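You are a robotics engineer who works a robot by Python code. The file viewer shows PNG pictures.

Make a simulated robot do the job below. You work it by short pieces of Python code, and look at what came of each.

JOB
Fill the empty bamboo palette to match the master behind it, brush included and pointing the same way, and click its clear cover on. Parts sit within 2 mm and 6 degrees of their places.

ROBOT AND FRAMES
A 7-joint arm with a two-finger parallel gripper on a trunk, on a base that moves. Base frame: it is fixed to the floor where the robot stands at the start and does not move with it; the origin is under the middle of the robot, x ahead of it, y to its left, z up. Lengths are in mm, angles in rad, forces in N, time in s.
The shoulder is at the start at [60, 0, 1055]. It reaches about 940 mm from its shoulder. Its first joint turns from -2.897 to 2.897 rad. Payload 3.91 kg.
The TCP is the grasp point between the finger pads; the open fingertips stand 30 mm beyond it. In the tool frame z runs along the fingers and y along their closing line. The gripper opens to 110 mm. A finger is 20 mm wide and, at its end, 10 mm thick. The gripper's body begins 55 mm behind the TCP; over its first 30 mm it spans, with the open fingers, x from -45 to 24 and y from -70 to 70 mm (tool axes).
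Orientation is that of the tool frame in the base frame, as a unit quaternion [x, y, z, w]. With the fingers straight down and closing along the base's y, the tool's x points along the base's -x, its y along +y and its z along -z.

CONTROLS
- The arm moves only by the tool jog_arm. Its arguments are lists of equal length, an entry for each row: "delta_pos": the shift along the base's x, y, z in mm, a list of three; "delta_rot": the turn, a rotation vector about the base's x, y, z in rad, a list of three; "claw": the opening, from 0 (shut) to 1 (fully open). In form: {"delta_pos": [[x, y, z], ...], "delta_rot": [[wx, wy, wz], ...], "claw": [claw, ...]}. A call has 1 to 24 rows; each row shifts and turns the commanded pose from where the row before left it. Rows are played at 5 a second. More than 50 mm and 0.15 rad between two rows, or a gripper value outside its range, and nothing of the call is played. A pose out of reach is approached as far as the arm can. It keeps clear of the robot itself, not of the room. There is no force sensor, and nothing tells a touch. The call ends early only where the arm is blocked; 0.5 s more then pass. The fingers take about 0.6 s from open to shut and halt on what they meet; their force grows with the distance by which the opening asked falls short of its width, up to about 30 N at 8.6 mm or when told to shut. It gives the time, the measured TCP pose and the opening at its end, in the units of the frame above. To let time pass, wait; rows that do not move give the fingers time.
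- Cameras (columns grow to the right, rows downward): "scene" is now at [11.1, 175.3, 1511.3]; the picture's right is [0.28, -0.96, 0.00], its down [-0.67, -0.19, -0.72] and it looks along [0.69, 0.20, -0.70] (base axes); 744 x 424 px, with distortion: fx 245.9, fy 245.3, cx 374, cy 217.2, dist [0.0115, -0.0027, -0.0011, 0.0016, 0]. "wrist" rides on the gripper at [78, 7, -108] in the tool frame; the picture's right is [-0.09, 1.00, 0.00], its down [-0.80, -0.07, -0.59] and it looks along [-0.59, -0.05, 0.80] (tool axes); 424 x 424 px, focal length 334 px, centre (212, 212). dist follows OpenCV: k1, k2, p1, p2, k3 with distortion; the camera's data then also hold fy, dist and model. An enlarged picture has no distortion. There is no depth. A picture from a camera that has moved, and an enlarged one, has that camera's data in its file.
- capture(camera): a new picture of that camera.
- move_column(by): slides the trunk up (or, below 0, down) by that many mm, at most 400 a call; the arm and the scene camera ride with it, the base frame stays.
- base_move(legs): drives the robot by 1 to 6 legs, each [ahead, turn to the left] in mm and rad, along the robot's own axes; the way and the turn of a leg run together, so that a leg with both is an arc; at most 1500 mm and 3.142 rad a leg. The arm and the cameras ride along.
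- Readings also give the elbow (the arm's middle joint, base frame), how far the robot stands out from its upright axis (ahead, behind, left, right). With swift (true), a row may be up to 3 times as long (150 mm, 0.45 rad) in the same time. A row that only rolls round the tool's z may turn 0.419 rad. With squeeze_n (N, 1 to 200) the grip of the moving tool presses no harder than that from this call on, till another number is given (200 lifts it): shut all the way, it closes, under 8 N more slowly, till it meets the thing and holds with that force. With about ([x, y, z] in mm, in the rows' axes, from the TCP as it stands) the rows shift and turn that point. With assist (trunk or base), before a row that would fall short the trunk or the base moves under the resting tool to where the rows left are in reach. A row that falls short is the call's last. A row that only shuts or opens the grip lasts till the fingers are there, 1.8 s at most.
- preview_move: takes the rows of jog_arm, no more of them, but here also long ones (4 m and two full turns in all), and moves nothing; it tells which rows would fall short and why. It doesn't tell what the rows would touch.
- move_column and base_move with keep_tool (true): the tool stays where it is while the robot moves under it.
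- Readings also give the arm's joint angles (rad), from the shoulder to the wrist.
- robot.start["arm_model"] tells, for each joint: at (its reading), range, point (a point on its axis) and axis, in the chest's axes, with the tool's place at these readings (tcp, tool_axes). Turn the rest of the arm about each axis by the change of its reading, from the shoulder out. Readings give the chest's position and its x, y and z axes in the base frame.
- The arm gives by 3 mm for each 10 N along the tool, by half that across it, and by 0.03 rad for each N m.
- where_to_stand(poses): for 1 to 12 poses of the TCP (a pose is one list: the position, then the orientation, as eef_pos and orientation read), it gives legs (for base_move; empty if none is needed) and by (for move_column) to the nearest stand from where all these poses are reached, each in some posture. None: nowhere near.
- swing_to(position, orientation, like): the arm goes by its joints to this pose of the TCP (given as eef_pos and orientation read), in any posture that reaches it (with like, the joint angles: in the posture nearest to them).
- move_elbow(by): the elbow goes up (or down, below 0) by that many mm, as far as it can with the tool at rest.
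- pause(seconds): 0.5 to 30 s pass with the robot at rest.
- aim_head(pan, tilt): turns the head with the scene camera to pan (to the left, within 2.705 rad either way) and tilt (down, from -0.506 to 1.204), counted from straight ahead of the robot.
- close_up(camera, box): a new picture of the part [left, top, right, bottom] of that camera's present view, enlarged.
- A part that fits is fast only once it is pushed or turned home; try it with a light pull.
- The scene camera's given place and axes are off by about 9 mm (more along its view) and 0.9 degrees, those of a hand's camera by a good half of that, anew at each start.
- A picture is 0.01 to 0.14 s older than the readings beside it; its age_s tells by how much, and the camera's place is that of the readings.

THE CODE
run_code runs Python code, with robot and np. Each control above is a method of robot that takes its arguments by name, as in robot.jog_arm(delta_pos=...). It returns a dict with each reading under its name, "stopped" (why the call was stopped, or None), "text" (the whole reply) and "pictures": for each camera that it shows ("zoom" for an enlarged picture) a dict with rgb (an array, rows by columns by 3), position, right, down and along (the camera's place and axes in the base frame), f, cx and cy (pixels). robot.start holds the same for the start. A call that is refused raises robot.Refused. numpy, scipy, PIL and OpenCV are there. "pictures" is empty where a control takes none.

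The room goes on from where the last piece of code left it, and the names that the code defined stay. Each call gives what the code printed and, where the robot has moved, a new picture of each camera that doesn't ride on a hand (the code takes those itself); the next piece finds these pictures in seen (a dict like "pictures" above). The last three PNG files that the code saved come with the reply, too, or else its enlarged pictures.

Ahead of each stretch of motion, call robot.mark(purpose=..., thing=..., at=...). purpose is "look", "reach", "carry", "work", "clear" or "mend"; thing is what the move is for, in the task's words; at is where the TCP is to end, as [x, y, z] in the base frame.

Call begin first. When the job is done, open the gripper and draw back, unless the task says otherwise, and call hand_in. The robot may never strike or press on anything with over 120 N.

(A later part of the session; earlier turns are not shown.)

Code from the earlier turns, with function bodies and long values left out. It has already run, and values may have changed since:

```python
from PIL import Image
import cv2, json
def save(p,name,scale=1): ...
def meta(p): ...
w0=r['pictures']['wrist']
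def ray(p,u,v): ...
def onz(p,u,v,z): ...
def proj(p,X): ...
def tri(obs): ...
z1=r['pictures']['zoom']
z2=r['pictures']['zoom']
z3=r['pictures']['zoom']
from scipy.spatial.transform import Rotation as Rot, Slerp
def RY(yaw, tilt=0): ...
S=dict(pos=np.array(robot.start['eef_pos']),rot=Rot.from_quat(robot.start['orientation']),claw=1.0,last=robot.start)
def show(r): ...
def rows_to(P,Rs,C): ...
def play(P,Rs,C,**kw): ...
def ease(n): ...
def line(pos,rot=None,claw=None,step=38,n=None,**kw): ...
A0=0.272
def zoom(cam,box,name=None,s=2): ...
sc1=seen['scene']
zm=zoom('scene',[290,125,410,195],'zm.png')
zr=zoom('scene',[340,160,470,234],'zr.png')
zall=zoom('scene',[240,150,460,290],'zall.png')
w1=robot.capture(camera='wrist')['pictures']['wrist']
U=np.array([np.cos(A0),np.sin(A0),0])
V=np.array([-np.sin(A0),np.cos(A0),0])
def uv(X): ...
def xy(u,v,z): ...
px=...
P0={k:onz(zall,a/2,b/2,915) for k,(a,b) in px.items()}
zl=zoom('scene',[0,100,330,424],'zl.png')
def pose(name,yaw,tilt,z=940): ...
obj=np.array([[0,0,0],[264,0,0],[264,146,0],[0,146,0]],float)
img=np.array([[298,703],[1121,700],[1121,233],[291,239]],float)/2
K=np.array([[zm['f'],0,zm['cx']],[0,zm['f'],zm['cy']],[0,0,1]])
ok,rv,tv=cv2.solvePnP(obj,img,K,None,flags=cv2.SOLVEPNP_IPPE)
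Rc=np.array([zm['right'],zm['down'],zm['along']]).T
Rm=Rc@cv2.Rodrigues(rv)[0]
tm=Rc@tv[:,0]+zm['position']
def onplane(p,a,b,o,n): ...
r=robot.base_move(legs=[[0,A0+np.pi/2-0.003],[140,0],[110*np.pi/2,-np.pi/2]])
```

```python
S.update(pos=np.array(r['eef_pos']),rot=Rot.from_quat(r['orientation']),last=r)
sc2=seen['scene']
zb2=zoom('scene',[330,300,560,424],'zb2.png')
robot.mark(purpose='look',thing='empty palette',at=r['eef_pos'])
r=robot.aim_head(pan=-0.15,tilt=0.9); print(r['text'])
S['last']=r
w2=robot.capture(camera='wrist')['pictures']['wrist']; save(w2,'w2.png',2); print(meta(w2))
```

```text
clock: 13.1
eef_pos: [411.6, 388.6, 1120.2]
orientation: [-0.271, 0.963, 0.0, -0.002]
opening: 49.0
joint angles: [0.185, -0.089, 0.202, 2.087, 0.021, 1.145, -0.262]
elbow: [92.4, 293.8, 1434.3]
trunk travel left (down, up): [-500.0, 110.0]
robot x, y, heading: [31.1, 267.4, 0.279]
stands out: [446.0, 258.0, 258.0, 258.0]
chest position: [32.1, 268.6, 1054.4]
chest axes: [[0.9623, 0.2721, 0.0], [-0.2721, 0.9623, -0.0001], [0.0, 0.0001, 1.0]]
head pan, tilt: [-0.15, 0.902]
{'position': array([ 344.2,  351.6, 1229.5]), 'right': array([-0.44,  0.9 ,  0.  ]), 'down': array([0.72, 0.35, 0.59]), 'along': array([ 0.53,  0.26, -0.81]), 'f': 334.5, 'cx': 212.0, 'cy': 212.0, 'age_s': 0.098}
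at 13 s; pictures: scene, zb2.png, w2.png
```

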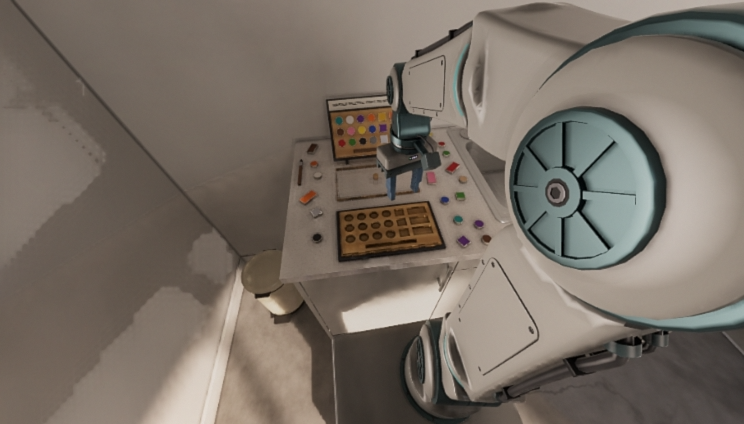

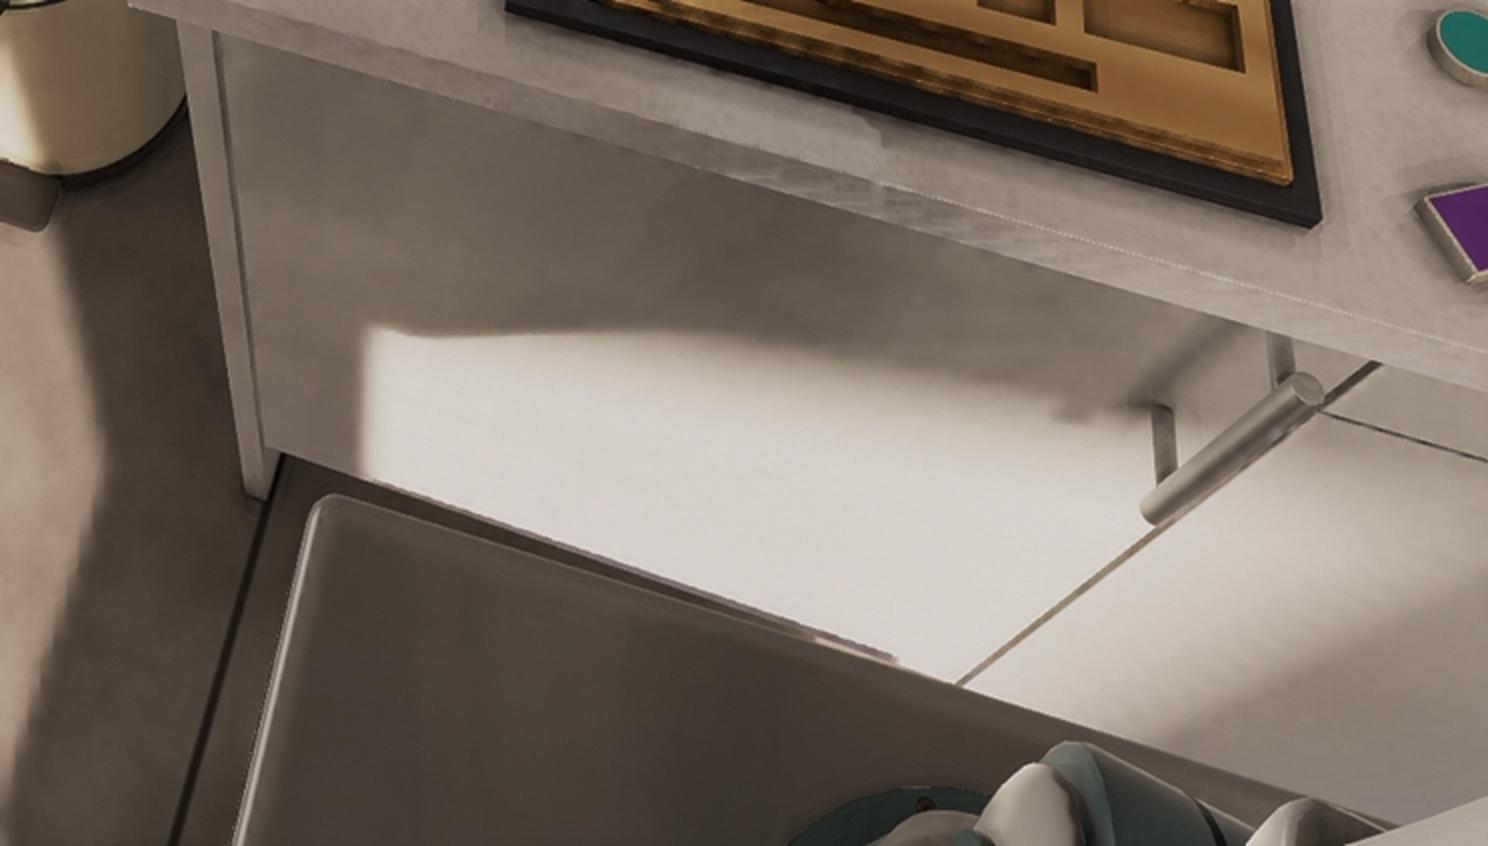

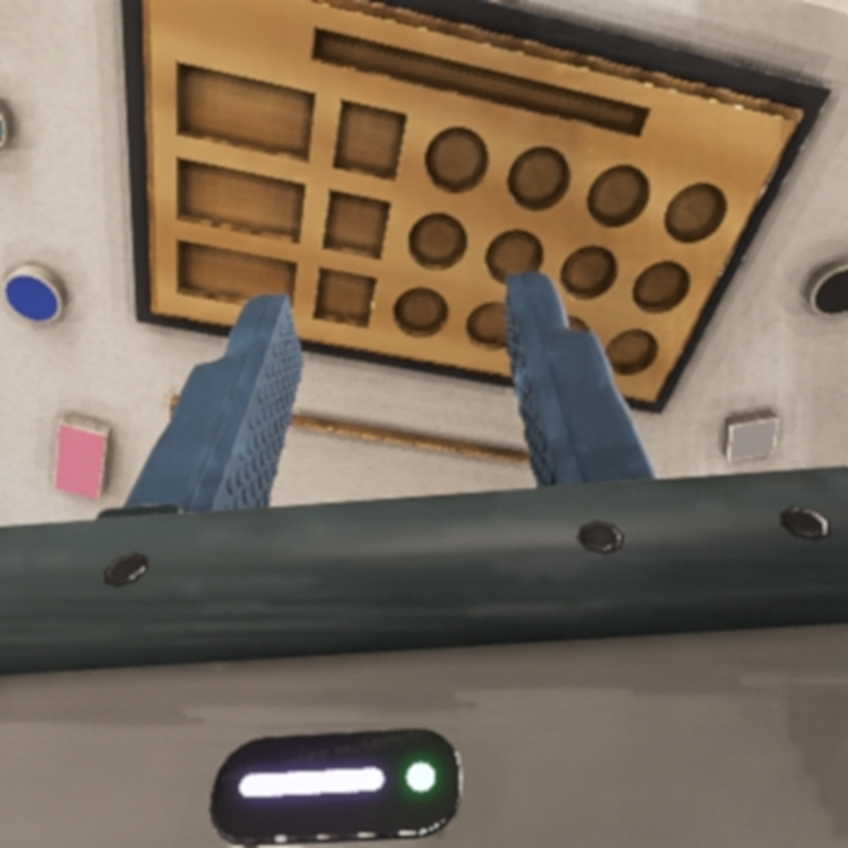

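```python
sc3=seen['scene']
s3p=zoom('scene',[330,195,454,266],'s3p.png')
w2a=zoom('wrist',[50,0,250,200]); w2b=zoom('wrist',[200,10,410,220])
Image.fromarray(np.hstack([w2a['rgb'],w2b['rgb']])).resize((1696,848),Image.LANCZOS).save('w2ab.png')
s3f=zoom('scene',[365,140,455,205],'s3f.png')
```

```text
at 13 s; pictures: s3p.png, w2ab.png, s3f.png
```

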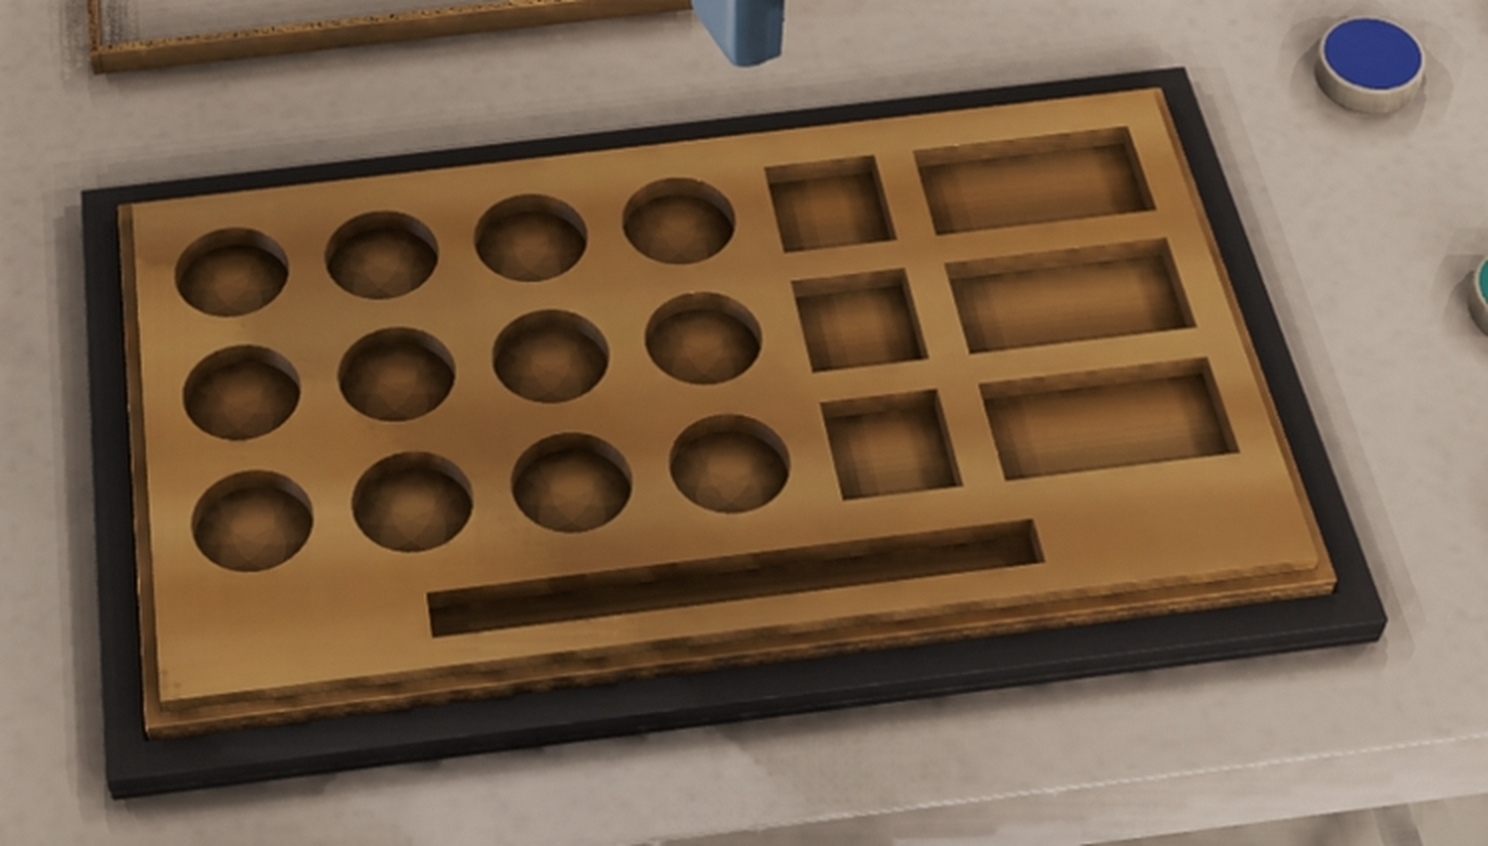

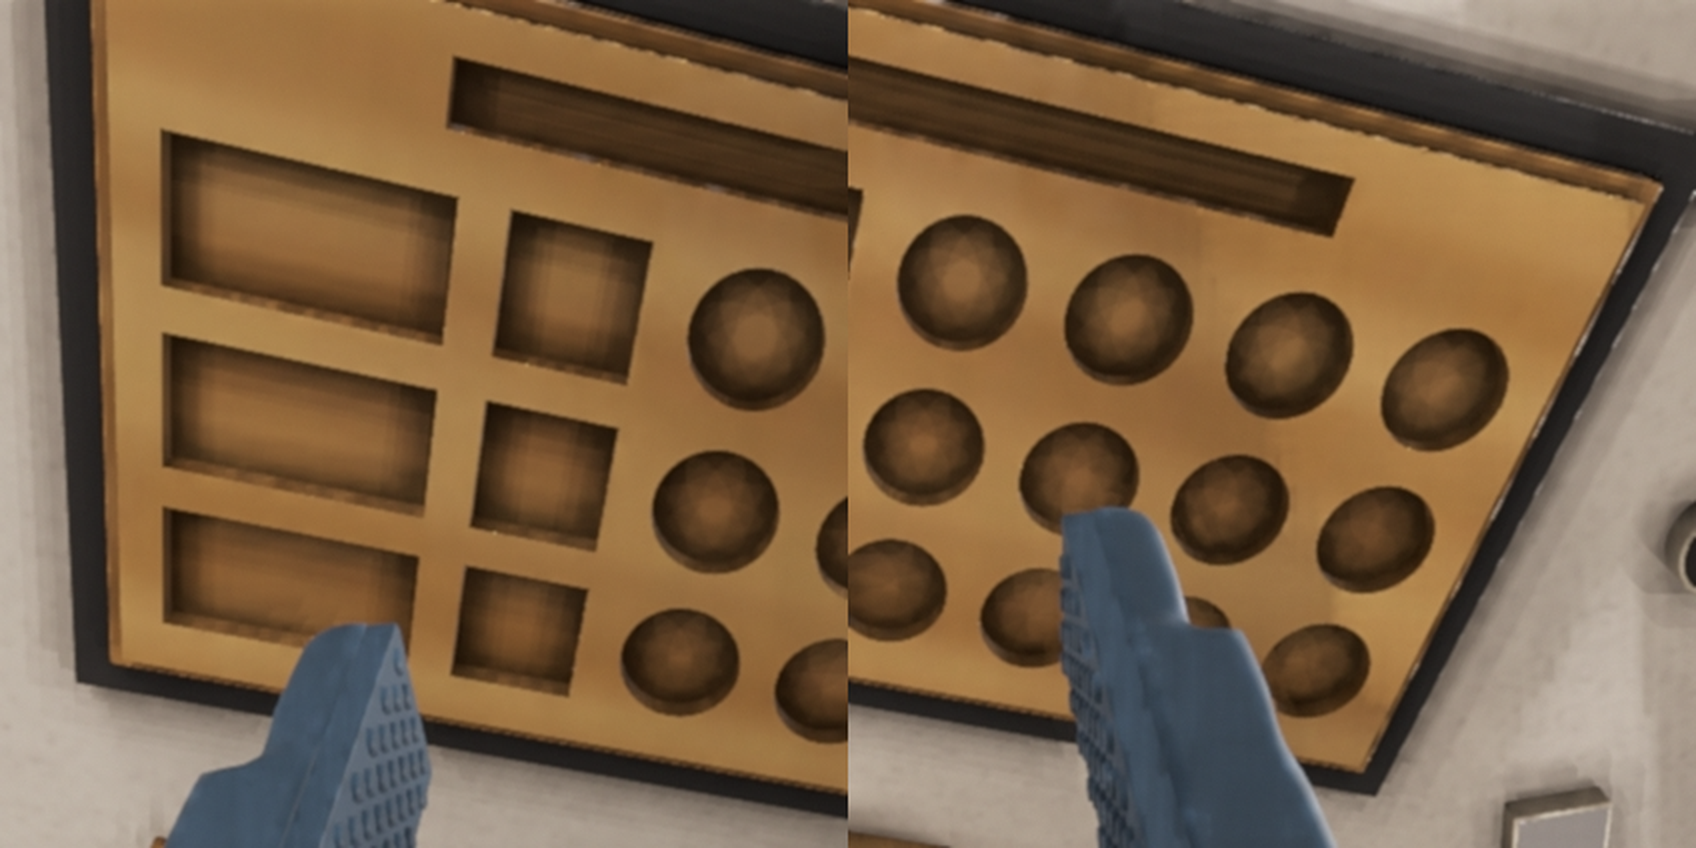

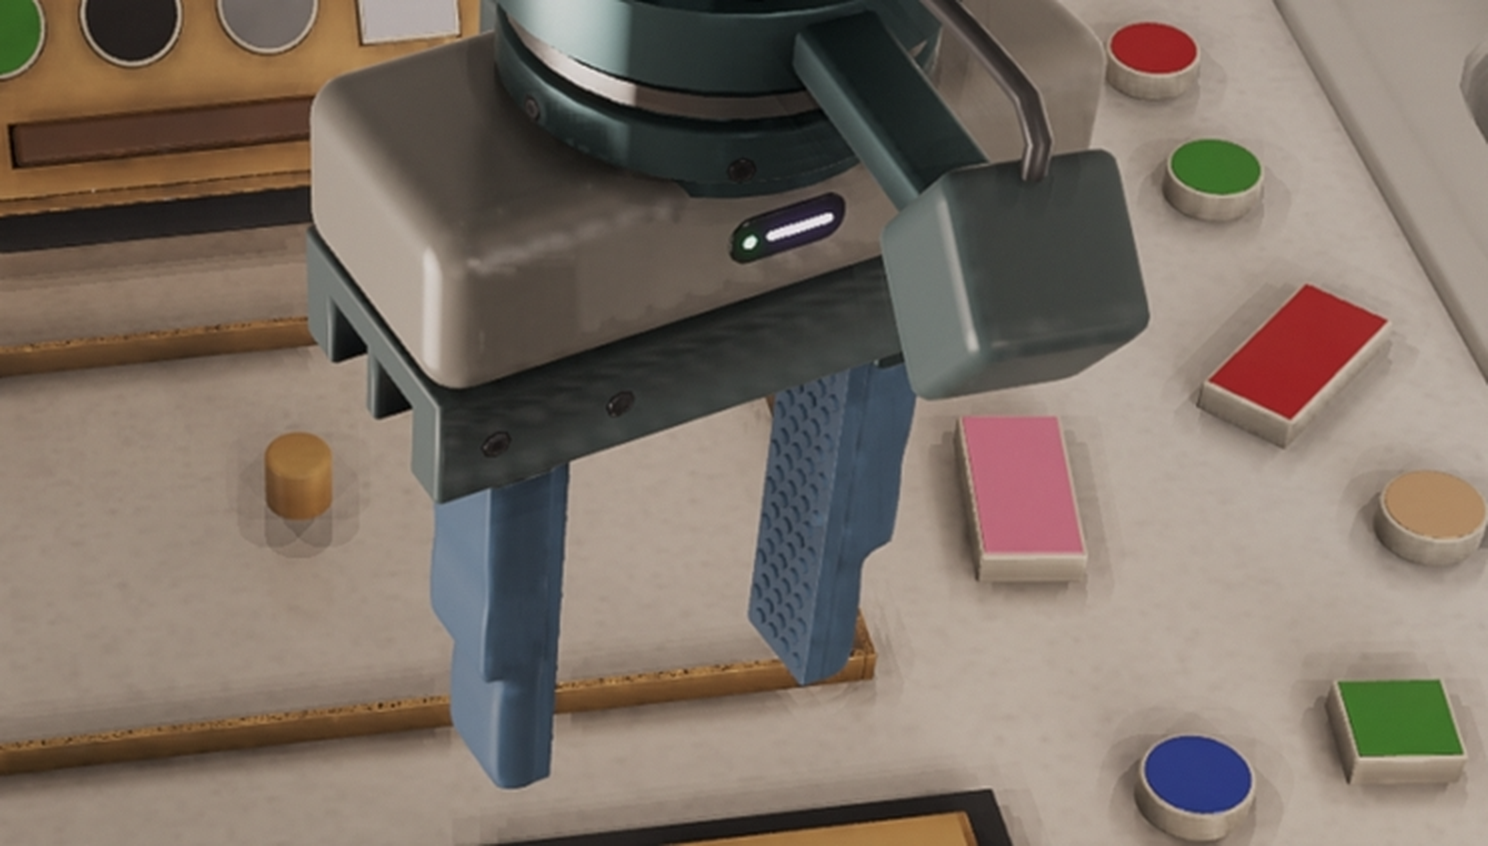

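```python
print(tri([(s3p,729/2,463/2),(w2a,757/2,338/2)]),tri([(z1,798/2,576/2),(w2a,757/2,338/2)]),tri([(w0,643/2,268/2),(w2a,757/2,338/2)]))
ZT=921
for nm,(a,b) in dict(r00=(232,272),r03=(679,220),r10=(241,391),r20=(252,520),r21=(412,501),r22=(572,482),r23=(729,463),s0a=(766,168),s0b=(875,155),s0c=(896,240),s0d=(783,252),s2a=(820,403),s2c=(963,486),q0a=(914,150),q0b=(1130,127),q0c=(1155,211),q2a=(979,385),q2c=(1240,452),sla=(427,593),slb=(1034,519),slc=(1045,562),sld=(431,637),fl=(162,701),fr=(1318,562),br=(1155,88),bl=(132,204),e0=(191,522),e1=(313,518)).items():
    print(nm,uv(onz(s3p,a/2,b/2,ZT)))
```

```text
(array([414.37, 405.05, 900.87]), [np.float64(0.7912230365533207), np.float64(0.7912230365533724)]) (array([412.94, 406.77, 900.71]), [np.float64(2.7176245566972588), np.float64(2.7176245566971833)]) (array([413.15, 405.45, 901.74]), [np.float64(1.5018360687648482), np.float64(1.501836068764869)])
r00 [570.52 396.14 921.  ]
r03 [570.82 281.7  921.  ]
r10 [533.29 397.01 921.  ]
r20 [495.42 397.6  921.  ]
r21 [495.27 359.56 921.  ]
r22 [495.12 321.16 921.  ]
r23 [495.08 283.09 921.  ]
s0a [584.68 256.32 921.  ]
s0b [584.91 227.39 921.  ]
s0c [556.35 228.28 921.  ]
s0d [556.69 257.47 921.  ]
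s2a [509.24 257.87 921.  ]
s2c [480.46 229.16 921.  ]
q0a [585.11 216.96 921.  ]
q0b [584.65 159.11 921.  ]
q0c [556.05 160.5  921.  ]
q2a [508.89 218.29 921.  ]
q2c [480.39 160.98 921.  ]
sla [469.38 359.19 921.  ]
slb [468.88 214.78 921.  ]
slc [456.83 215.24 921.  ]
sld [457.52 359.74 921.  ]
fl [449.72 421.93 921.  ]
fr [447.57 152.11 921.  ]
br [596.98 148.84 921.  ]
bl [596.43 419.71 921.  ]
e0 [496.95 411.9  921.  ]
e1 [493.89 383.29 921.  ]
at 13 s; pictures: none, as the robot has not moved
```

```python
lib=r'''
from scipy.optimize import least_squares
from scipy.ndimage import map_coordinates, gaussian_filter, gaussian_filter1d
TB=np.array([U,V,[0,0,1.]])   # base -> table
def mkview(p,cam,g):
    R=TB@np.array([p['right'],p['down'],p['along']],float).T
    uu,_,vv=np.linalg.svd(R); R=uu@vv
    return dict(rgb=np.asarray(p['rgb']),f=p['f'],cx=p['cx'],cy=p['cy'],o=TB@np.array(p['position'],float),R=R,cam=cam,g=g,E={})
CAL=dict(wrist=np.zeros(6),scene=np.zeros(6)); DV={}
def camof(v,cal=None,dv=None):
    c=(CAL if cal is None else cal)[v['cam']]
    d=(DV if dv is None else dv).get((v['cam'],v['g']),np.zeros(6))
    c=c+d
    return v['o']+v['R']@c[:3], v['R']@Rot.from_rotvec(c[3:]/1000).as_matrix()
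PO=0.5
def pj(v,X,c=None):
    o,R=camof(v) if c is None else c
    Y=(np.asarray(X,float)-o)@R
    return np.stack([v['cx']+v['f']*Y[...,0]/Y[...,2]-PO,v['cy']+v['f']*Y[...,1]/Y[...,2]-PO],-1)
def bp(v,q,z,c=None,n=None,o0=None):
    o,R=camof(v) if c is None else c
    q=np.asarray(q,float)
    d=np.stack([(q[...,0]+PO-v['cx'])/v['f'],(q[...,1]+PO-v['cy'])/v['f'],np.ones(q.shape[:-1])],-1)@R.T
    if n is None: return o+d*((z-o[2])/d[...,2])[...,None]
    return o+d*(((o0-o)@n)/(d@n))[...,None]
def rot2(a): return np.array([[np.cos(a),-np.sin(a)],[np.sin(a),np.cos(a)]])
# shape: (u,v,yaw,hu,hv,round)
def outline(s,n=48):
    u,v,a,hu,hv,rd=s
    if rd:
        t=np.arange(n)*2*np.pi/n; N=np.c_[np.cos(t),np.sin(t)]; P=N*hu
    else:
        P=[];N=[]
        for ax,h,g in((0,hu,hv),(1,hv,hu)):
            m=int(np.clip(g*0.8,4,30))
            for sg in(-1,1):
                for t in np.linspace(-g+min(2.5,g*.4),g-min(2.5,g*.4),m):
                    p=[0,0];p[ax]=sg*h;p[1-ax]=t;q=[0,0];q[ax]=sg;P.append(p);N.append(q)
        P=np.array(P,float);N=np.array(N,float)
    M=rot2(a); return P@M.T+[u,v],N@M.T
def sdist(s,X):
    u,v,a,hu,hv,rd=s; Y=(X[...,:2]-[u,v])@rot2(a)
    if rd: return np.hypot(Y[...,0],Y[...,1])-hu
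    return np.maximum(abs(Y[...,0])-hu,abs(Y[...,1])-hv)
def samp(v,q):
    if 'sm' not in v: v['sm']=gaussian_filter(v['rgb'].astype(np.float32),(0.7,0.7,0))
    return np.stack([map_coordinates(v['sm'][...,k],[q[...,1],q[...,0]],order=1,cval=np.nan) for k in range(3)],-1)
def edges(v,s,z,d,score,ok=None,c=None,minG=8,n=48):
    P,N=outline(s,n); t=np.linspace(-d,d,41)
    X=P[:,None]+N[:,None]*t[None,:,None]; X=np.concatenate([X,np.full(X.shape[:2]+(1,),z)],-1)
    q=pj(v,X,c); C=samp(v,q); out=[]
    for i in range(len(P)):
        if np.isnan(C[i]).any(): continue
        if ok is not None and not ok(C[i]): continue
        I=score(C[i]); L=np.linalg.norm(q[i,-1]-q[i,0])/40
        g=gaussian_filter1d(I,max(0.8,0.6/L),order=1,mode='nearest'); k=int(np.argmax(g))
        w=int(max(2,2.5/L))
        if k<2 or k>38 or I[min(40,k+w)]-I[max(0,k-w)]<minG: continue
        kk=k+0.5*(g[k-1]-g[k+1])/(g[k-1]-2*g[k]+g[k+1]-1e-9)
        out.append([np.interp(kk,np.arange(41),q[i,:,0]),np.interp(kk,np.arange(41),q[i,:,1])])
    return np.array(out).reshape(-1,2)
def woodok(C): return (C[:,0]>C[:,2]*1.25+2).all()
def lum(C): return C[:,0]+C[:,1]*0.5
# palette: u,v,yaw,z, rowpitch, colpitch, r, sq, vsq, vrect, hrect, uslot, vslot, huslot, hvslot
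PAL=np.array([533,340,0.0,915,38,38.2,14.3,14.4,-97.5,-151,29,-70,-53,6,72.3])
def well(k,P=None):
    P=PAL if P is None else P
    if k=='slot': l=[P[11],P[12]];h=(P[13],P[14],0)
    else:
        i,j=k; a=(1-i)*P[4]
        if j<4: l=[a,(1.5-j)*P[5]];h=(P[6],P[6],1)
        elif j==4: l=[a,P[8]];h=(P[7],P[7],0)
        else: l=[a,P[9]];h=(P[7],P[10],0)
    c=rot2(P[2])@l+P[:2]
    return (c[0],c[1],P[2],*h)
WK=[(i,j) for i in range(3) for j in range(6)]+['slot']
FILLED=set()
def getwells(v,d=2.5,c=None):
    for k in WK:
        v['E'].pop(k,None)
        if k in FILLED: continue
        e=edges(v,well(k),PAL[3],d,lum,woodok,c,minG=15,n=24)
        if len(e)>=5: v['E'][k]=e
def fitpose(v,c0):
    def cc(x): return c0[0]+c0[1]@x[:3],c0[1]@Rot.from_rotvec(x[3:]/1000).as_matrix()
    def f(x):
        c=cc(x); return np.concatenate([sdist(well(k),bp(v,e,PAL[3],c)) for k,e in v['E'].items() if k in WK]+[x*0.01])
    s=least_squares(f,np.zeros(6),loss='soft_l1',f_scale=0.2); return cc(s.x),np.median(abs(s.fun))
def draw(v,name=None,shapes=(),sc=2,c=None,pts=True):
    im=cv2.resize(v['rgb'].astype(np.uint8),None,fx=sc,fy=sc,interpolation=cv2.INTER_CUBIC)
    for s,z in shapes:
        P,_=outline(s,40)
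        for q in pj(v,np.c_[P,np.full(len(P),z)],c):
            if np.all(np.abs(q)<5000): cv2.circle(im,tuple(np.round((q+.5)*sc-.5).astype(int).tolist()),1,(0,255,0),-1)
    if pts:
      for e in v['E'].values():
        for q in e: cv2.circle(im,tuple(np.round((q+.5)*sc-.5).astype(int).tolist()),1,(255,0,255),-1)
    if name: Image.fromarray(im).save(name)
    return im
'''
exec(lib)
VW=[]
def addv(p,cam,g,k,px):
    v=mkview(p,cam,g); o,R=camof(v); w=well(k)
    X=bp(v,np.array(px)/2,PAL[3]); c=(o+np.array([w[0]-X[0],w[1]-X[1],0]),R)
    for d in (5,3,2,1.5):
        getwells(v,d,c); c,m=fitpose(v,c)
    print(cam,g,len(v['E']),m,R.T@(c[0]-o),Rot.from_matrix(R.T@c[1]).as_rotvec()*1000)
    v['c']=c; VW.append(v); return v
addv(z1,'scene',0,(1,3),(812,491)); addv(zall,'scene',0,(1,3),(672,594)); addv(s3p,'scene',3,(1,3),(703,338)); addv(sc2 and zoom('scene',[330,195,454,266]),'scene',3,(1,3),(703,338))
addv(w0,'wrist',0,(2,3),(643,268)); addv(w2,'wrist',2,(2,3),(457,158)); addv(w2a,'wrist',2,(2,4),(573,298)); addv(w2b,'wrist',2,(2,2),(1129-848,319))
draw(VW[4],'a.png',c=VW[4]['c']);draw(VW[2],'b.png');draw(VW[7],'c.png')
```

```text
scene 0 19 0.11326098234953896 [22.22 -4.37  0.17] [ -5.94 -31.32   3.74]
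scene 0 19 0.11765138894533056 [22.65 -3.46  0.37] [ -4.69 -31.45   3.94]
scene 3 19 0.11295954034595201 [13.2  -0.73 -0.08] [ -5.79 -18.41  -0.8 ]
scene 3 19 0.1103534776275037 [13.2  -0.74 -0.09] [ -5.8  -18.42  -0.81]
wrist 0 17 0.13010271173067167 [-2.29  1.13 -1.55] [  7.48  12.97 -21.31]
wrist 2 18 0.27643458153434075 [ 2.67 -3.01  0.7 ] [ 16.39  22.45 -16.02]
wrist 2 12 0.18940608400927772 [ 2.59 -1.12  1.56] [ 22.92  22.39 -14.5 ]
wrist 2 12 0.05101068428900657 [ 0.47 -9.98  2.37] [ -2.08  31.03 -14.87]
at 13 s; pictures: a.png, b.png, c.png
```

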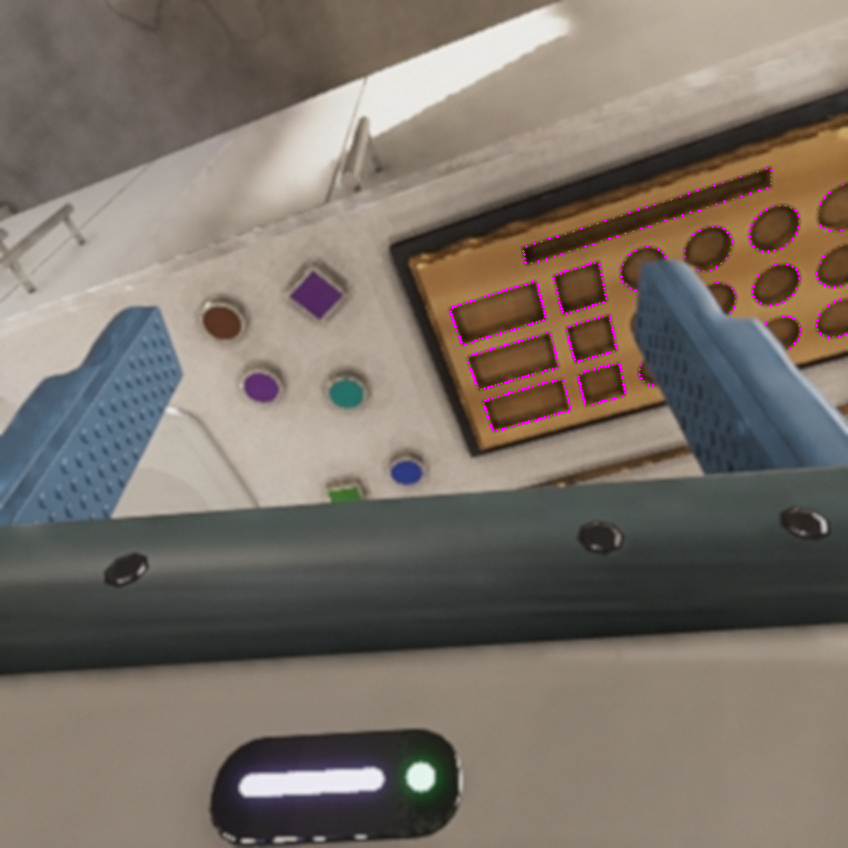

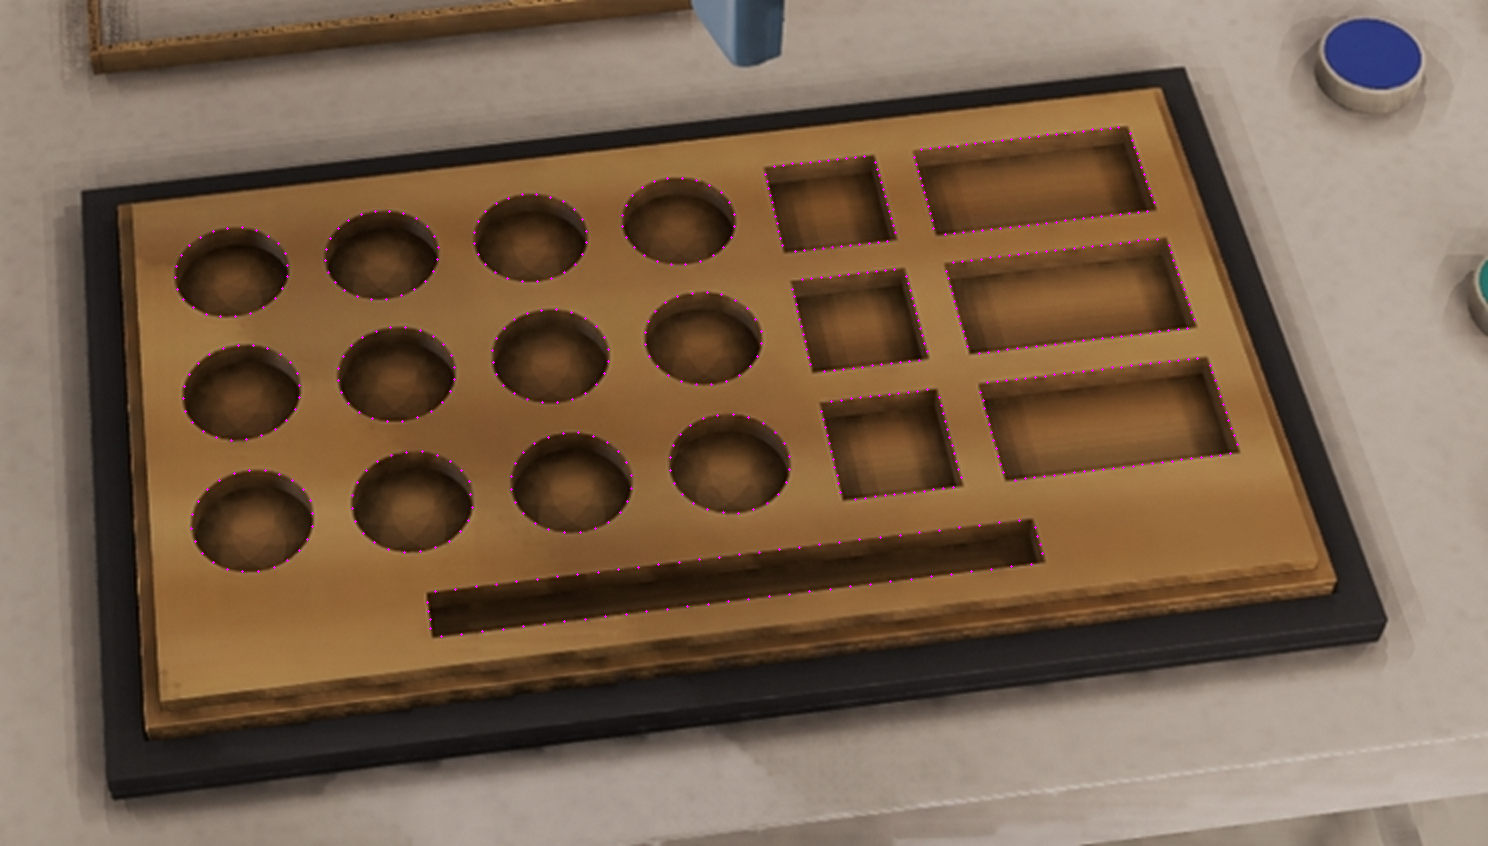

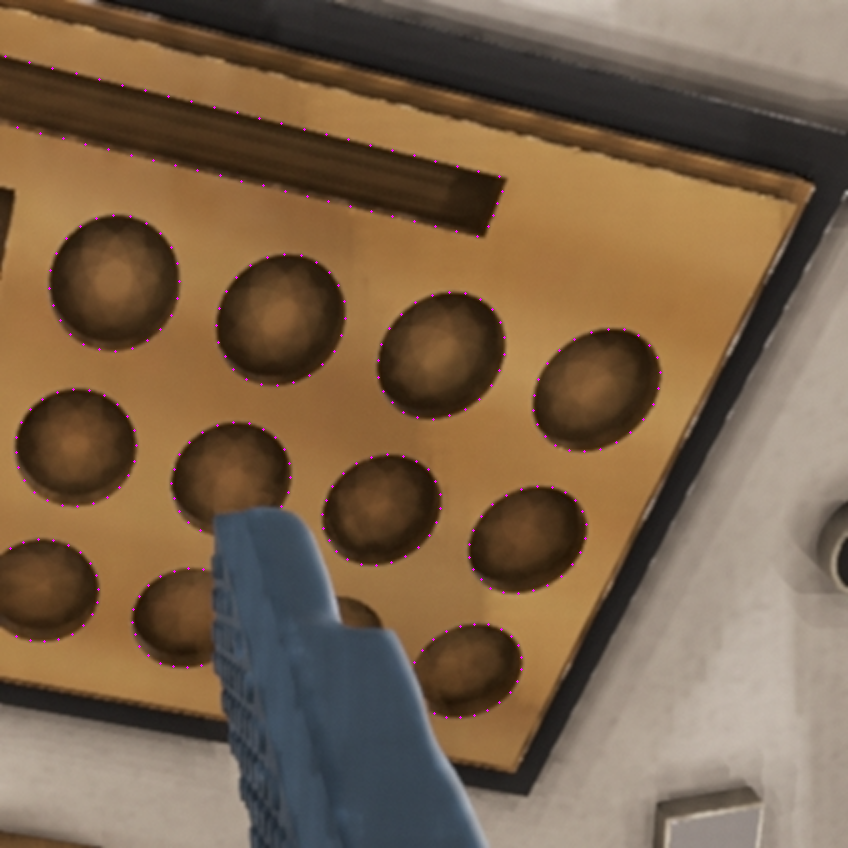

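```python
lib2=r'''
PD=np.array([910.,12.3,12.3,26.3])  # paint height on the counter, round radius, square half, oblong half length
def kind(n): return 's' if n.endswith('_s') else 'r' if n.endswith('_r') else 'o'
def pshape(n,p,D=None):
    D=PD if D is None else D; k=kind(n)
    return (p[0],p[1],p[2],*((D[1],D[1],1) if k=='o' else (D[2],D[2],0) if k=='s' else (D[3],D[2],0)))
def paintedges(v,s,z,d,c=None):
    q=pj(v,np.array([[s[0]+a,s[1]+b,z] for a in(-5,0,5) for b in(-5,0,5)]),c)
    C=samp(v,q)
    if np.isnan(C).all(): return np.zeros((0,2))
    col=np.nanmedian(C,0)
    def ok(C): return np.linalg.norm(C[:3].mean(0)-col)<22 and not ((C[-1,2]>C[-1,0]*1.25+5))
    return edges(v,s,z,d,lambda C:np.linalg.norm(C-col,axis=1),ok,c,minG=10,n=32)
def fit2d(v,e,s,z,c=None):
    X=bp(v,e,z,c)
    def f(x): return np.r_[sdist((x[0],x[1],x[2],s[3]+x[3],s[4]+x[3],s[5]),X),(x[2]-s[2])*0.01,x[3]*0.5]
    r=least_squares(f,[s[0],s[1],s[2],0],loss='soft_l1',f_scale=0.15)
    return r.x,np.median(abs(r.fun))
def findpan(v,n,p,z=None,ds=(5,2.5,1.2),c=None):
    z=PD[0] if z is None else z; p=np.array(p,float)
    for d in ds:
        s=pshape(n,p); e=paintedges(v,s,z,d,c)
        if len(e)<10: return None
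        x,m=fit2d(v,e,s,z,c); p=x[:3]
    return p,e,m,x[3]
TIPS=[]
def BA(verbose=True,fixdim=False):
    global PAL,PD
    gs=sorted({(v['cam'],v['g']) for v in VW if v['E']}); pn=sorted({k for v in VW for k in v['E'] if k in PAN})
    x0=np.r_[CAL['wrist'],CAL['scene'],PAL,PD,np.concatenate([DV.get(g,np.zeros(6)) for g in gs]),np.concatenate([PAN[k] for k in pn]) if pn else []]
    n0=12+len(PAL)+len(PD)
    def un(x):
        return dict(wrist=x[:6],scene=x[6:12]),x[12:12+len(PAL)],x[12+len(PAL):n0],{g:x[n0+6*i:n0+6*i+6] for i,g in enumerate(gs)},{k:x[n0+6*len(gs)+3*i:][:3] for i,k in enumerate(pn)}
    def vres(v,cal,P,D,dv,pa):
        c=camof(v,cal,dv); out=[]
        for k,e in v['E'].items():
            s,z=(pshape(k,pa[k],D),D[0]) if k in pa else (well(k,P),P[3])
            X=bp(v,e,z,c); mm=np.linalg.norm(X[0]-c[0])/v['f']
            r=sdist(s,X)/(0.15+0.6*mm); out.append(np.sign(r)*np.sqrt(2*(np.sqrt(1+r*r)-1)))
        return np.concatenate(out) if out else np.zeros(0)
    def pri(x):
        cal,P,D,dv,pa=un(x)
        out=[cal['wrist']/[3,3,3,7,7,7],cal['scene']/[6,6,9,12,12,12],(P-x0[12:12+len(PAL)])*0.01,(D-x0[12+len(PAL):n0])*0.01]
        for g in gs: out.append(dv[g]/(np.array([.35,.35,.35,1.5,1.5,1.5]) if g[0]=='wrist' else np.array([1,1,1,3,3,3]))/(2 if g[1]==0 else 1))
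        for k in pn: out.append((pa[k]-PAN[k])*0.001)
        for v,T,q,sg in TIPS: out.append((pj(v,T,camof(v,cal,{}))-q)/sg)
        return np.concatenate([np.ravel(o) for o in out])
    x=x0.copy(); vs=[v for v in VW if v['E']]
    for it in range(6):
        H=np.zeros((len(x),len(x)));b=np.zeros(len(x)); cost=0
        def acc(fn,idx):
            r=fn(x); J=np.zeros((len(r),len(idx)))
            for a,i in enumerate(idx):
                y=x.copy();y[i]+=1e-4;J[:,a]=(fn(y)-r)/1e-4
            H[np.ix_(idx,idx)]+=J.T@J; b[idx]+=J.T@r; return r@r
        cost+=acc(pri,list(range(len(x))))
        for v in vs:
            gi=gs.index((v['cam'],v['g']))
            idx=list(range(0,6) if v['cam']=='wrist' else range(6,12))+list(range(12,n0))+list(range(n0+6*gi,n0+6*gi+6))
            for k in v['E']:
                if k in pn: idx+=list(range(n0+6*len(gs)+3*pn.index(k),n0+6*len(gs)+3*pn.index(k)+3))
            cost+=acc(lambda y:vres(v,*un(y)),idx)
        dx=np.linalg.solve(H+1e-9*np.eye(len(x)),-b); x=x+dx
        if abs(dx).max()<0.02: break
    cal,P,D,dv,pa=un(x); CAL.update(cal); PAL=P.copy(); PD=D.copy(); DV.update(dv); PAN.update({k:p.copy() for k,p in pa.items()})
    sd=np.sqrt(np.diag(np.linalg.inv(H+1e-9*np.eye(len(x)))))
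    if verbose:
        print('cost',round(cost),'wrist',CAL['wrist'],'+-',sd[:6],'\nscene',CAL['scene'],'\nPAL',PAL,'yaw mrad',round(PAL[2]*1000,1),'+-',sd[12:16],'\nPD',PD,'+-',sd[27])
    return dv
'''
exec(lib2)
PAN={}
dv=BA() if False else None
PAN={k:np.array([*uv(P0[k])[:2],0.]) for k in P0 if k not in('b0','b1')}
def ang(p,a,b):
    d=uv(onz(p,b[0]/2,b[1]/2,915))-uv(onz(p,a[0]/2,a[1]/2,915)); return np.arctan2(d[1],d[0])
PAN['gold_s'][2]=ang(zr,(668,427),(709,385)); PAN['pink_r'][2]=ang(zr,(668,636),(685,520)); PAN['red_r'][2]=ang(zr,(879,546),(993,471))
PAN['purple_s'][2]=ang(z1,(1359,757),(1319,704)); PAN['silver_s'][2]=ang(z1,(281,372),(272,322)); PAN['orange_r'][2]=ang(z1,(224,234),(343,172)); PAN['brown_r'][2]=ang(z2,(504,484),(572,419)); PAN['green_s'][2]=ang(z3,(505,477),(508,434))
dv=BA()
for g in dv: print(g,dv[g])
```

```text
cost 10334439 wrist [ 84.36 -46.64 -52.36  53.46 -37.4   43.62] +- [2.04 2.15 2.48 6.79 5.93 6.32] 
scene [  41.67   21.03  265.61   19.   -100.92   27.72] 
PAL [ 693.83  313.93   -0.18 1209.02    7.17   -7.49  -50.11  -64.13  -97.5   -41.41  -20.78  -70.    -11.24    6.     30.7 ] yaw mrad -178.0 +- [56.8  11.    0.    2.85] 
PD [910.   12.3  12.3  26.3] +- 99.99950002885166
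('scene', 0) [-168.81  -49.73    4.17   55.83 -201.23   16.49]
('scene', 3) [ 43.36  13.02   2.24 -12.77  44.    -2.39]
('wrist', 0) [14.24 -5.26 17.86  6.79  3.11  4.43]
('wrist', 2) [-2.41  0.68 -5.18  0.76 -2.49  0.9 ]
at 13 s; pictures: none, as the robot has not moved
```

```python
lib2=lib2.replace("mm=np.linalg.norm(X[0]-c[0])/v['f']","mm=np.linalg.norm(X[0]-c[0])").replace("r=sdist(s,X)/(0.15+0.6*mm); out.append(np.sign(r)*np.sqrt(2*(np.sqrt(1+r*r)-1)))","out.append(sdist(s,X)/(mm*(0.0004+0.6/v['f'])))")
lib2=lib2.replace("def acc(fn,idx):","def acc(fn,idx,rob=False):").replace("            H[np.ix_(idx,idx)]+=J.T@J;","            if rob:\n                w=(1+r*r)**(-0.25 if it<3 else -0.5); J=J*w[:,None]; r=r*w\n            H[np.ix_(idx,idx)]+=J.T@J;").replace("vres(v,*un(y)),idx)","vres(v,*un(y)),idx,True)").replace("range(6):\n        H=","range(8):\n        H=")
exec(lib2)
CAL=dict(wrist=np.zeros(6),scene=np.zeros(6)); DV={}
PAL=np.array([533,340,0.0,915,38,38.2,14.3,14.4,-97.5,-151,29,-70,-53,6,72.3])
dv=BA()
for g in dv: print(g,dv[g])
```

```text
cost 215 wrist [ 3.55  0.37 -0.01 -6.31  7.49  4.58] +- [2.11 2.21 2.58 2.25 3.29 4.21] 
scene [  7.46  -3.54   6.72   7.34 -10.23  21.04] 
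PAL [ 542.92  338.71   -0.03  924.09   37.9    37.94   14.25   14.32  -95.91 -148.89   28.35  -69.84  -52.89    6.04   71.28] yaw mrad -27.3 +- [2.52 2.02 0.01 3.66] 
PD [910.   12.3  12.3  26.3] +- 99.99950002885166
('scene', 0) [ 0.2   0.58 -0.84  0.48 -0.92  1.44]
('scene', 3) [ 0.16 -0.24  0.29  0.34 -0.41  0.95]
('wrist', 0) [-0.03  0.4  -0.32 -3.02 -1.4   0.35]
('wrist', 2) [ 0.06 -0.09  0.08  0.47  0.69  0.12]
at 13 s; pictures: none, as the robot has not moved
```

```python
PD[0]=918
vall=VW[1]
for k in PAN:
    if k in px: PAN[k][:2]=bp(vall,np.array(px[k])/2,PD[0])[:2]
vz3=mkview(z3,'scene',0); PAN['grey'][:2]=bp(vz3,np.array([1075,762])/2,PD[0])[:2]
for p,c,g in [(z3,'scene',0),(z2,'scene',0),(zr,'scene',0),(s3f,'scene',3),(zoom('scene',[280,135,380,250]),'scene',3),(zoom('scene',[400,180,520,260]),'scene',3),(w1,'wrist',1)]:
    VW.append(mkview(p,c,g))
def getpans(v,ds=(5,2.5,1.2),vb=False):
    for k in PAN:
        v['E'].pop(k,None)
        if k in GONE: continue
        q=pj(v,[*PAN[k][:2],PD[0]]); h,w=v['rgb'].shape[:2]
        if not(0<q[0]<w and 0<q[1]<h): continue
        r=findpan(v,k,PAN[k],ds=ds)
        if r is None: continue
        p,e,m,dr=r
        mm=np.linalg.norm(np.r_[p[:2],PD[0]]-camof(v)[0])/v['f']
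        good=len(e)>=22 and m<0.1+0.12*mm and abs(dr)<1.0 and np.linalg.norm(p[:2]-PAN[k][:2])<ds[0]*1.6
        if vb: print('  ',k,p-PAN[k],len(e),round(m,2),round(dr,2),good)
        if good: v['E'][k]=e
GONE=set()
for i,v in enumerate(VW):
    getpans(v); print(i,[k for k in v['E'] if k in PAN])
dv=BA()
for v in VW: getpans(v,(2.5,1.2))
dv=BA()
for g in dv: print(g,dv[g])
for k in PAN: print(k,PAN[k])
draw(VW[1],'a.png',[(pshape(k,PAN[k]),PD[0]) for k in PAN],pts=False)
draw(VW[4],'b.png',[(pshape(k,PAN[k]),PD[0]) for k in PAN],pts=False)
```

```text
0 ['teal', 'white', 'black', 'purple_s', 'silver_s', 'orange_r']
1 ['teal', 'white', 'purple', 'brown', 'pink', 'blue', 'black', 'purple_s', 'silver_s', 'pink_r', 'tan', 'green_s']
2 ['blue']
3 ['blue']
4 []
5 ['pink_r']
6 []
7 []
8 ['teal', 'purple', 'brown', 'purple_s', 'tan', 'green_s', 'grey']
9 ['white', 'orange', 'brown_r']
10 ['pink', 'yellow', 'red', 'green', 'gold_s', 'pink_r', 'red_r', 'tan', 'green_s']
11 ['blue', 'red', 'green', 'pink_r', 'red_r', 'tan', 'green_s']
12 ['white', 'orange', 'black', 'orange_r', 'brown_r']
13 ['teal', 'purple', 'brown', 'blue', 'purple_s', 'green_s']
14 ['brown', 'purple_s', 'grey']
cost 363 wrist [ 3.76  0.13 -0.41 -6.55  4.36  9.13] +- [1.69 2.18 2.53 1.91 1.93 2.23] 
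scene [ 6.93 -3.32  7.04  7.8  -8.62 24.76] 
PAL [ 542.64  338.09   -0.03  924.85   37.84   37.88   14.23   14.29  -95.75 -148.62   28.29  -69.73  -52.82    6.03   71.15] yaw mrad -32.3 +- [2.05 1.79 0.   2.91] 
PD [916.23  12.68  12.63  26.59] +- 2.9186216765903645
cost 389 wrist [ 3.67  0.15 -0.27 -5.98  5.46  7.48] +- [1.69 2.18 2.53 1.9  2.17 2.59] 
scene [ 6.96 -3.57  6.95  6.93 -8.87 23.84] 
PAL [ 542.45  338.27   -0.03  924.39   37.84   37.9    14.23   14.29  -95.8  -148.71   28.31  -69.74  -52.84    6.03   71.19] yaw mrad -31.1 +- [2.04 1.81 0.   2.93] 
PD [915.65  12.81  12.73  26.65] +- 2.940966759904127
('scene', 0) [-0.32  0.68 -1.09  0.09 -0.29  1.43]
('scene', 3) [ 0.27 -0.27  0.36  0.41 -0.48  1.13]
('wrist', 0) [ 0.06  0.27 -0.31 -2.49 -1.21  0.36]
('wrist', 1) [-0.02  0.09 -0.05 -0.57 -0.22 -0.19]
('wrist', 2) [ 0.06 -0.16  0.12  0.91  0.78  0.44]
teal [526.44  72.67  -0.  ]
white [803.61 484.32  -0.  ]
purple [500.29  19.57  -0.  ]
orange [871.69 497.23   0.  ]
brown [446.47  20.87  -0.  ]
pink [881.33  74.95  -0.  ]
yellow [972.15  25.51   0.  ]
blue [609.59  84.81   0.  ]
red [898.04  -2.19  -0.  ]
green [838.89  -0.8   -0.  ]
black [534.15 491.03  -0.  ]
gold_s [808.63  82.35  -0.61]
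purple_s [450.9   86.63   0.45]
silver_s [632.56 491.54   0.41]
orange_r [701.98 516.73  -0.82]
brown_r [969.37 502.63  -0.38]
pink_r [718.47  95.95  -0.19]
red_r [756.35   4.69  -0.87]
tan [691.05  -8.13  -0.  ]
green_s [618.95  29.61  -0.16]
grey [ 435.28 -175.2     0.  ]
at 13 s; pictures: a.png, b.png
```

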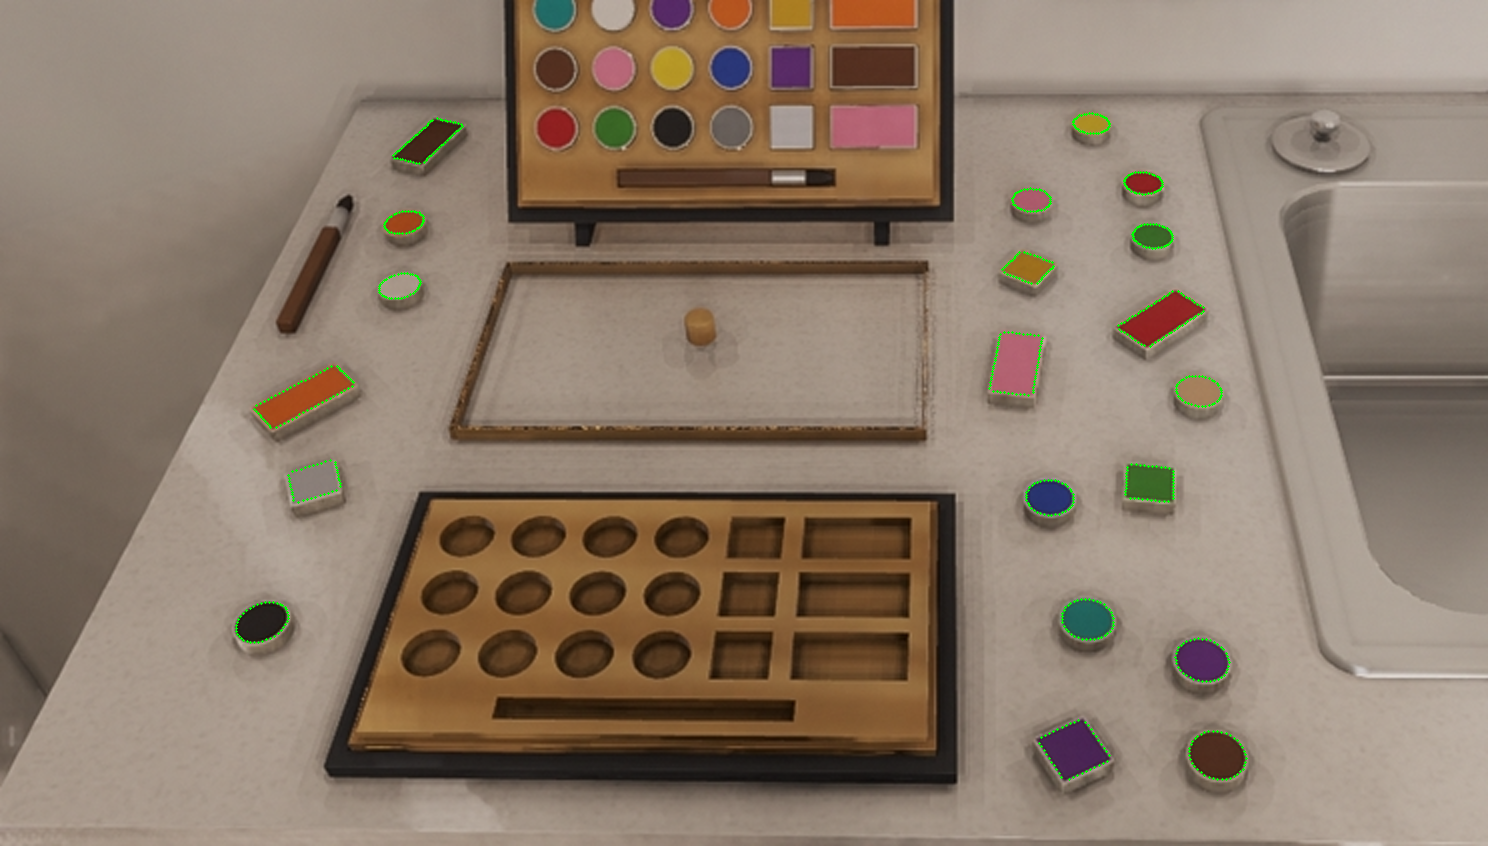

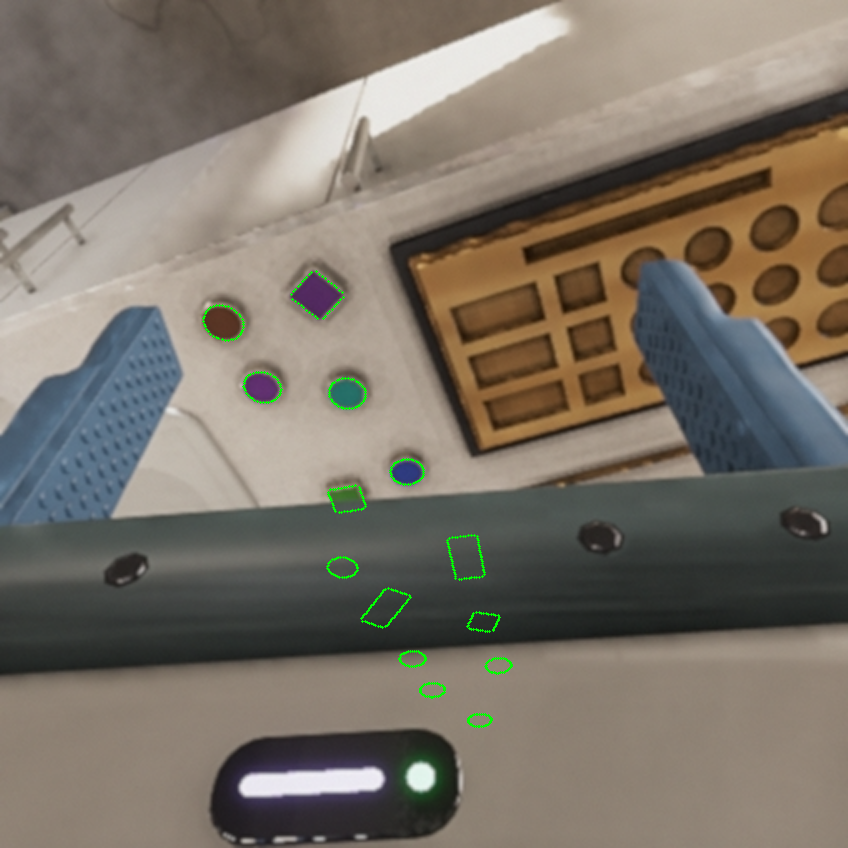

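```python
def toolpose(r): return TB@np.array(r['eef_pos']), TB@Rot.from_quat(r['orientation']).as_matrix()
# camera's nominal place in the tool frame
for p,rr in ((w0,robot.start),(w2,S['last'])):
    v=mkview(p,'wrist',0); t,R=toolpose(rr); print(R.T@(v['o']-t),(R.T@v['R']).round(4).tolist())
v=mkview(w2,'wrist',2); t,R=toolpose(S['last']); CT=R.T@(v['o']-t); CR=R.T@v['R']
def viewtool(v):
    R=v['R']@CR.T; return v['o']-R@CT,R
ims=[]
for box in ([100,130,180,210],[225,120,305,200]):
    v=mkview(zoom('wrist',box),'wrist',2); t,R=viewtool(v); im=draw(v,pts=False)
    for sx in(-10,10):
      for sy in(-1,1):
        for z in (30,20,10):
            q=pj(v,t+R@[sx,sy*24.5,z],camof(v,CAL,{})); cv2.circle(im,tuple(((q+.5)*2).astype(int).tolist()),3,(255,0,0),-1)
    ims.append(im)
Image.fromarray(np.hstack(ims)).save('a.png')
pa=zoom('scene',[436,190,476,230]); save(pa,'b.png',2)
pb=zoom('scene',[325,225,375,265]); save(pb,'c.png',2)
```

```text
[  77.5    6.  -107.7] [[-0.089, -0.801, -0.5921], [0.996, -0.0711, -0.0536], [0.0009, -0.5945, 0.8041]]
[  77.22    3.7  -109.  ] [[-0.0926, -0.8008, -0.5918], [0.9957, -0.0757, -0.0534], [-0.002, -0.5942, 0.8043]]
at 13 s; pictures: a.png, b.png, c.png
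```

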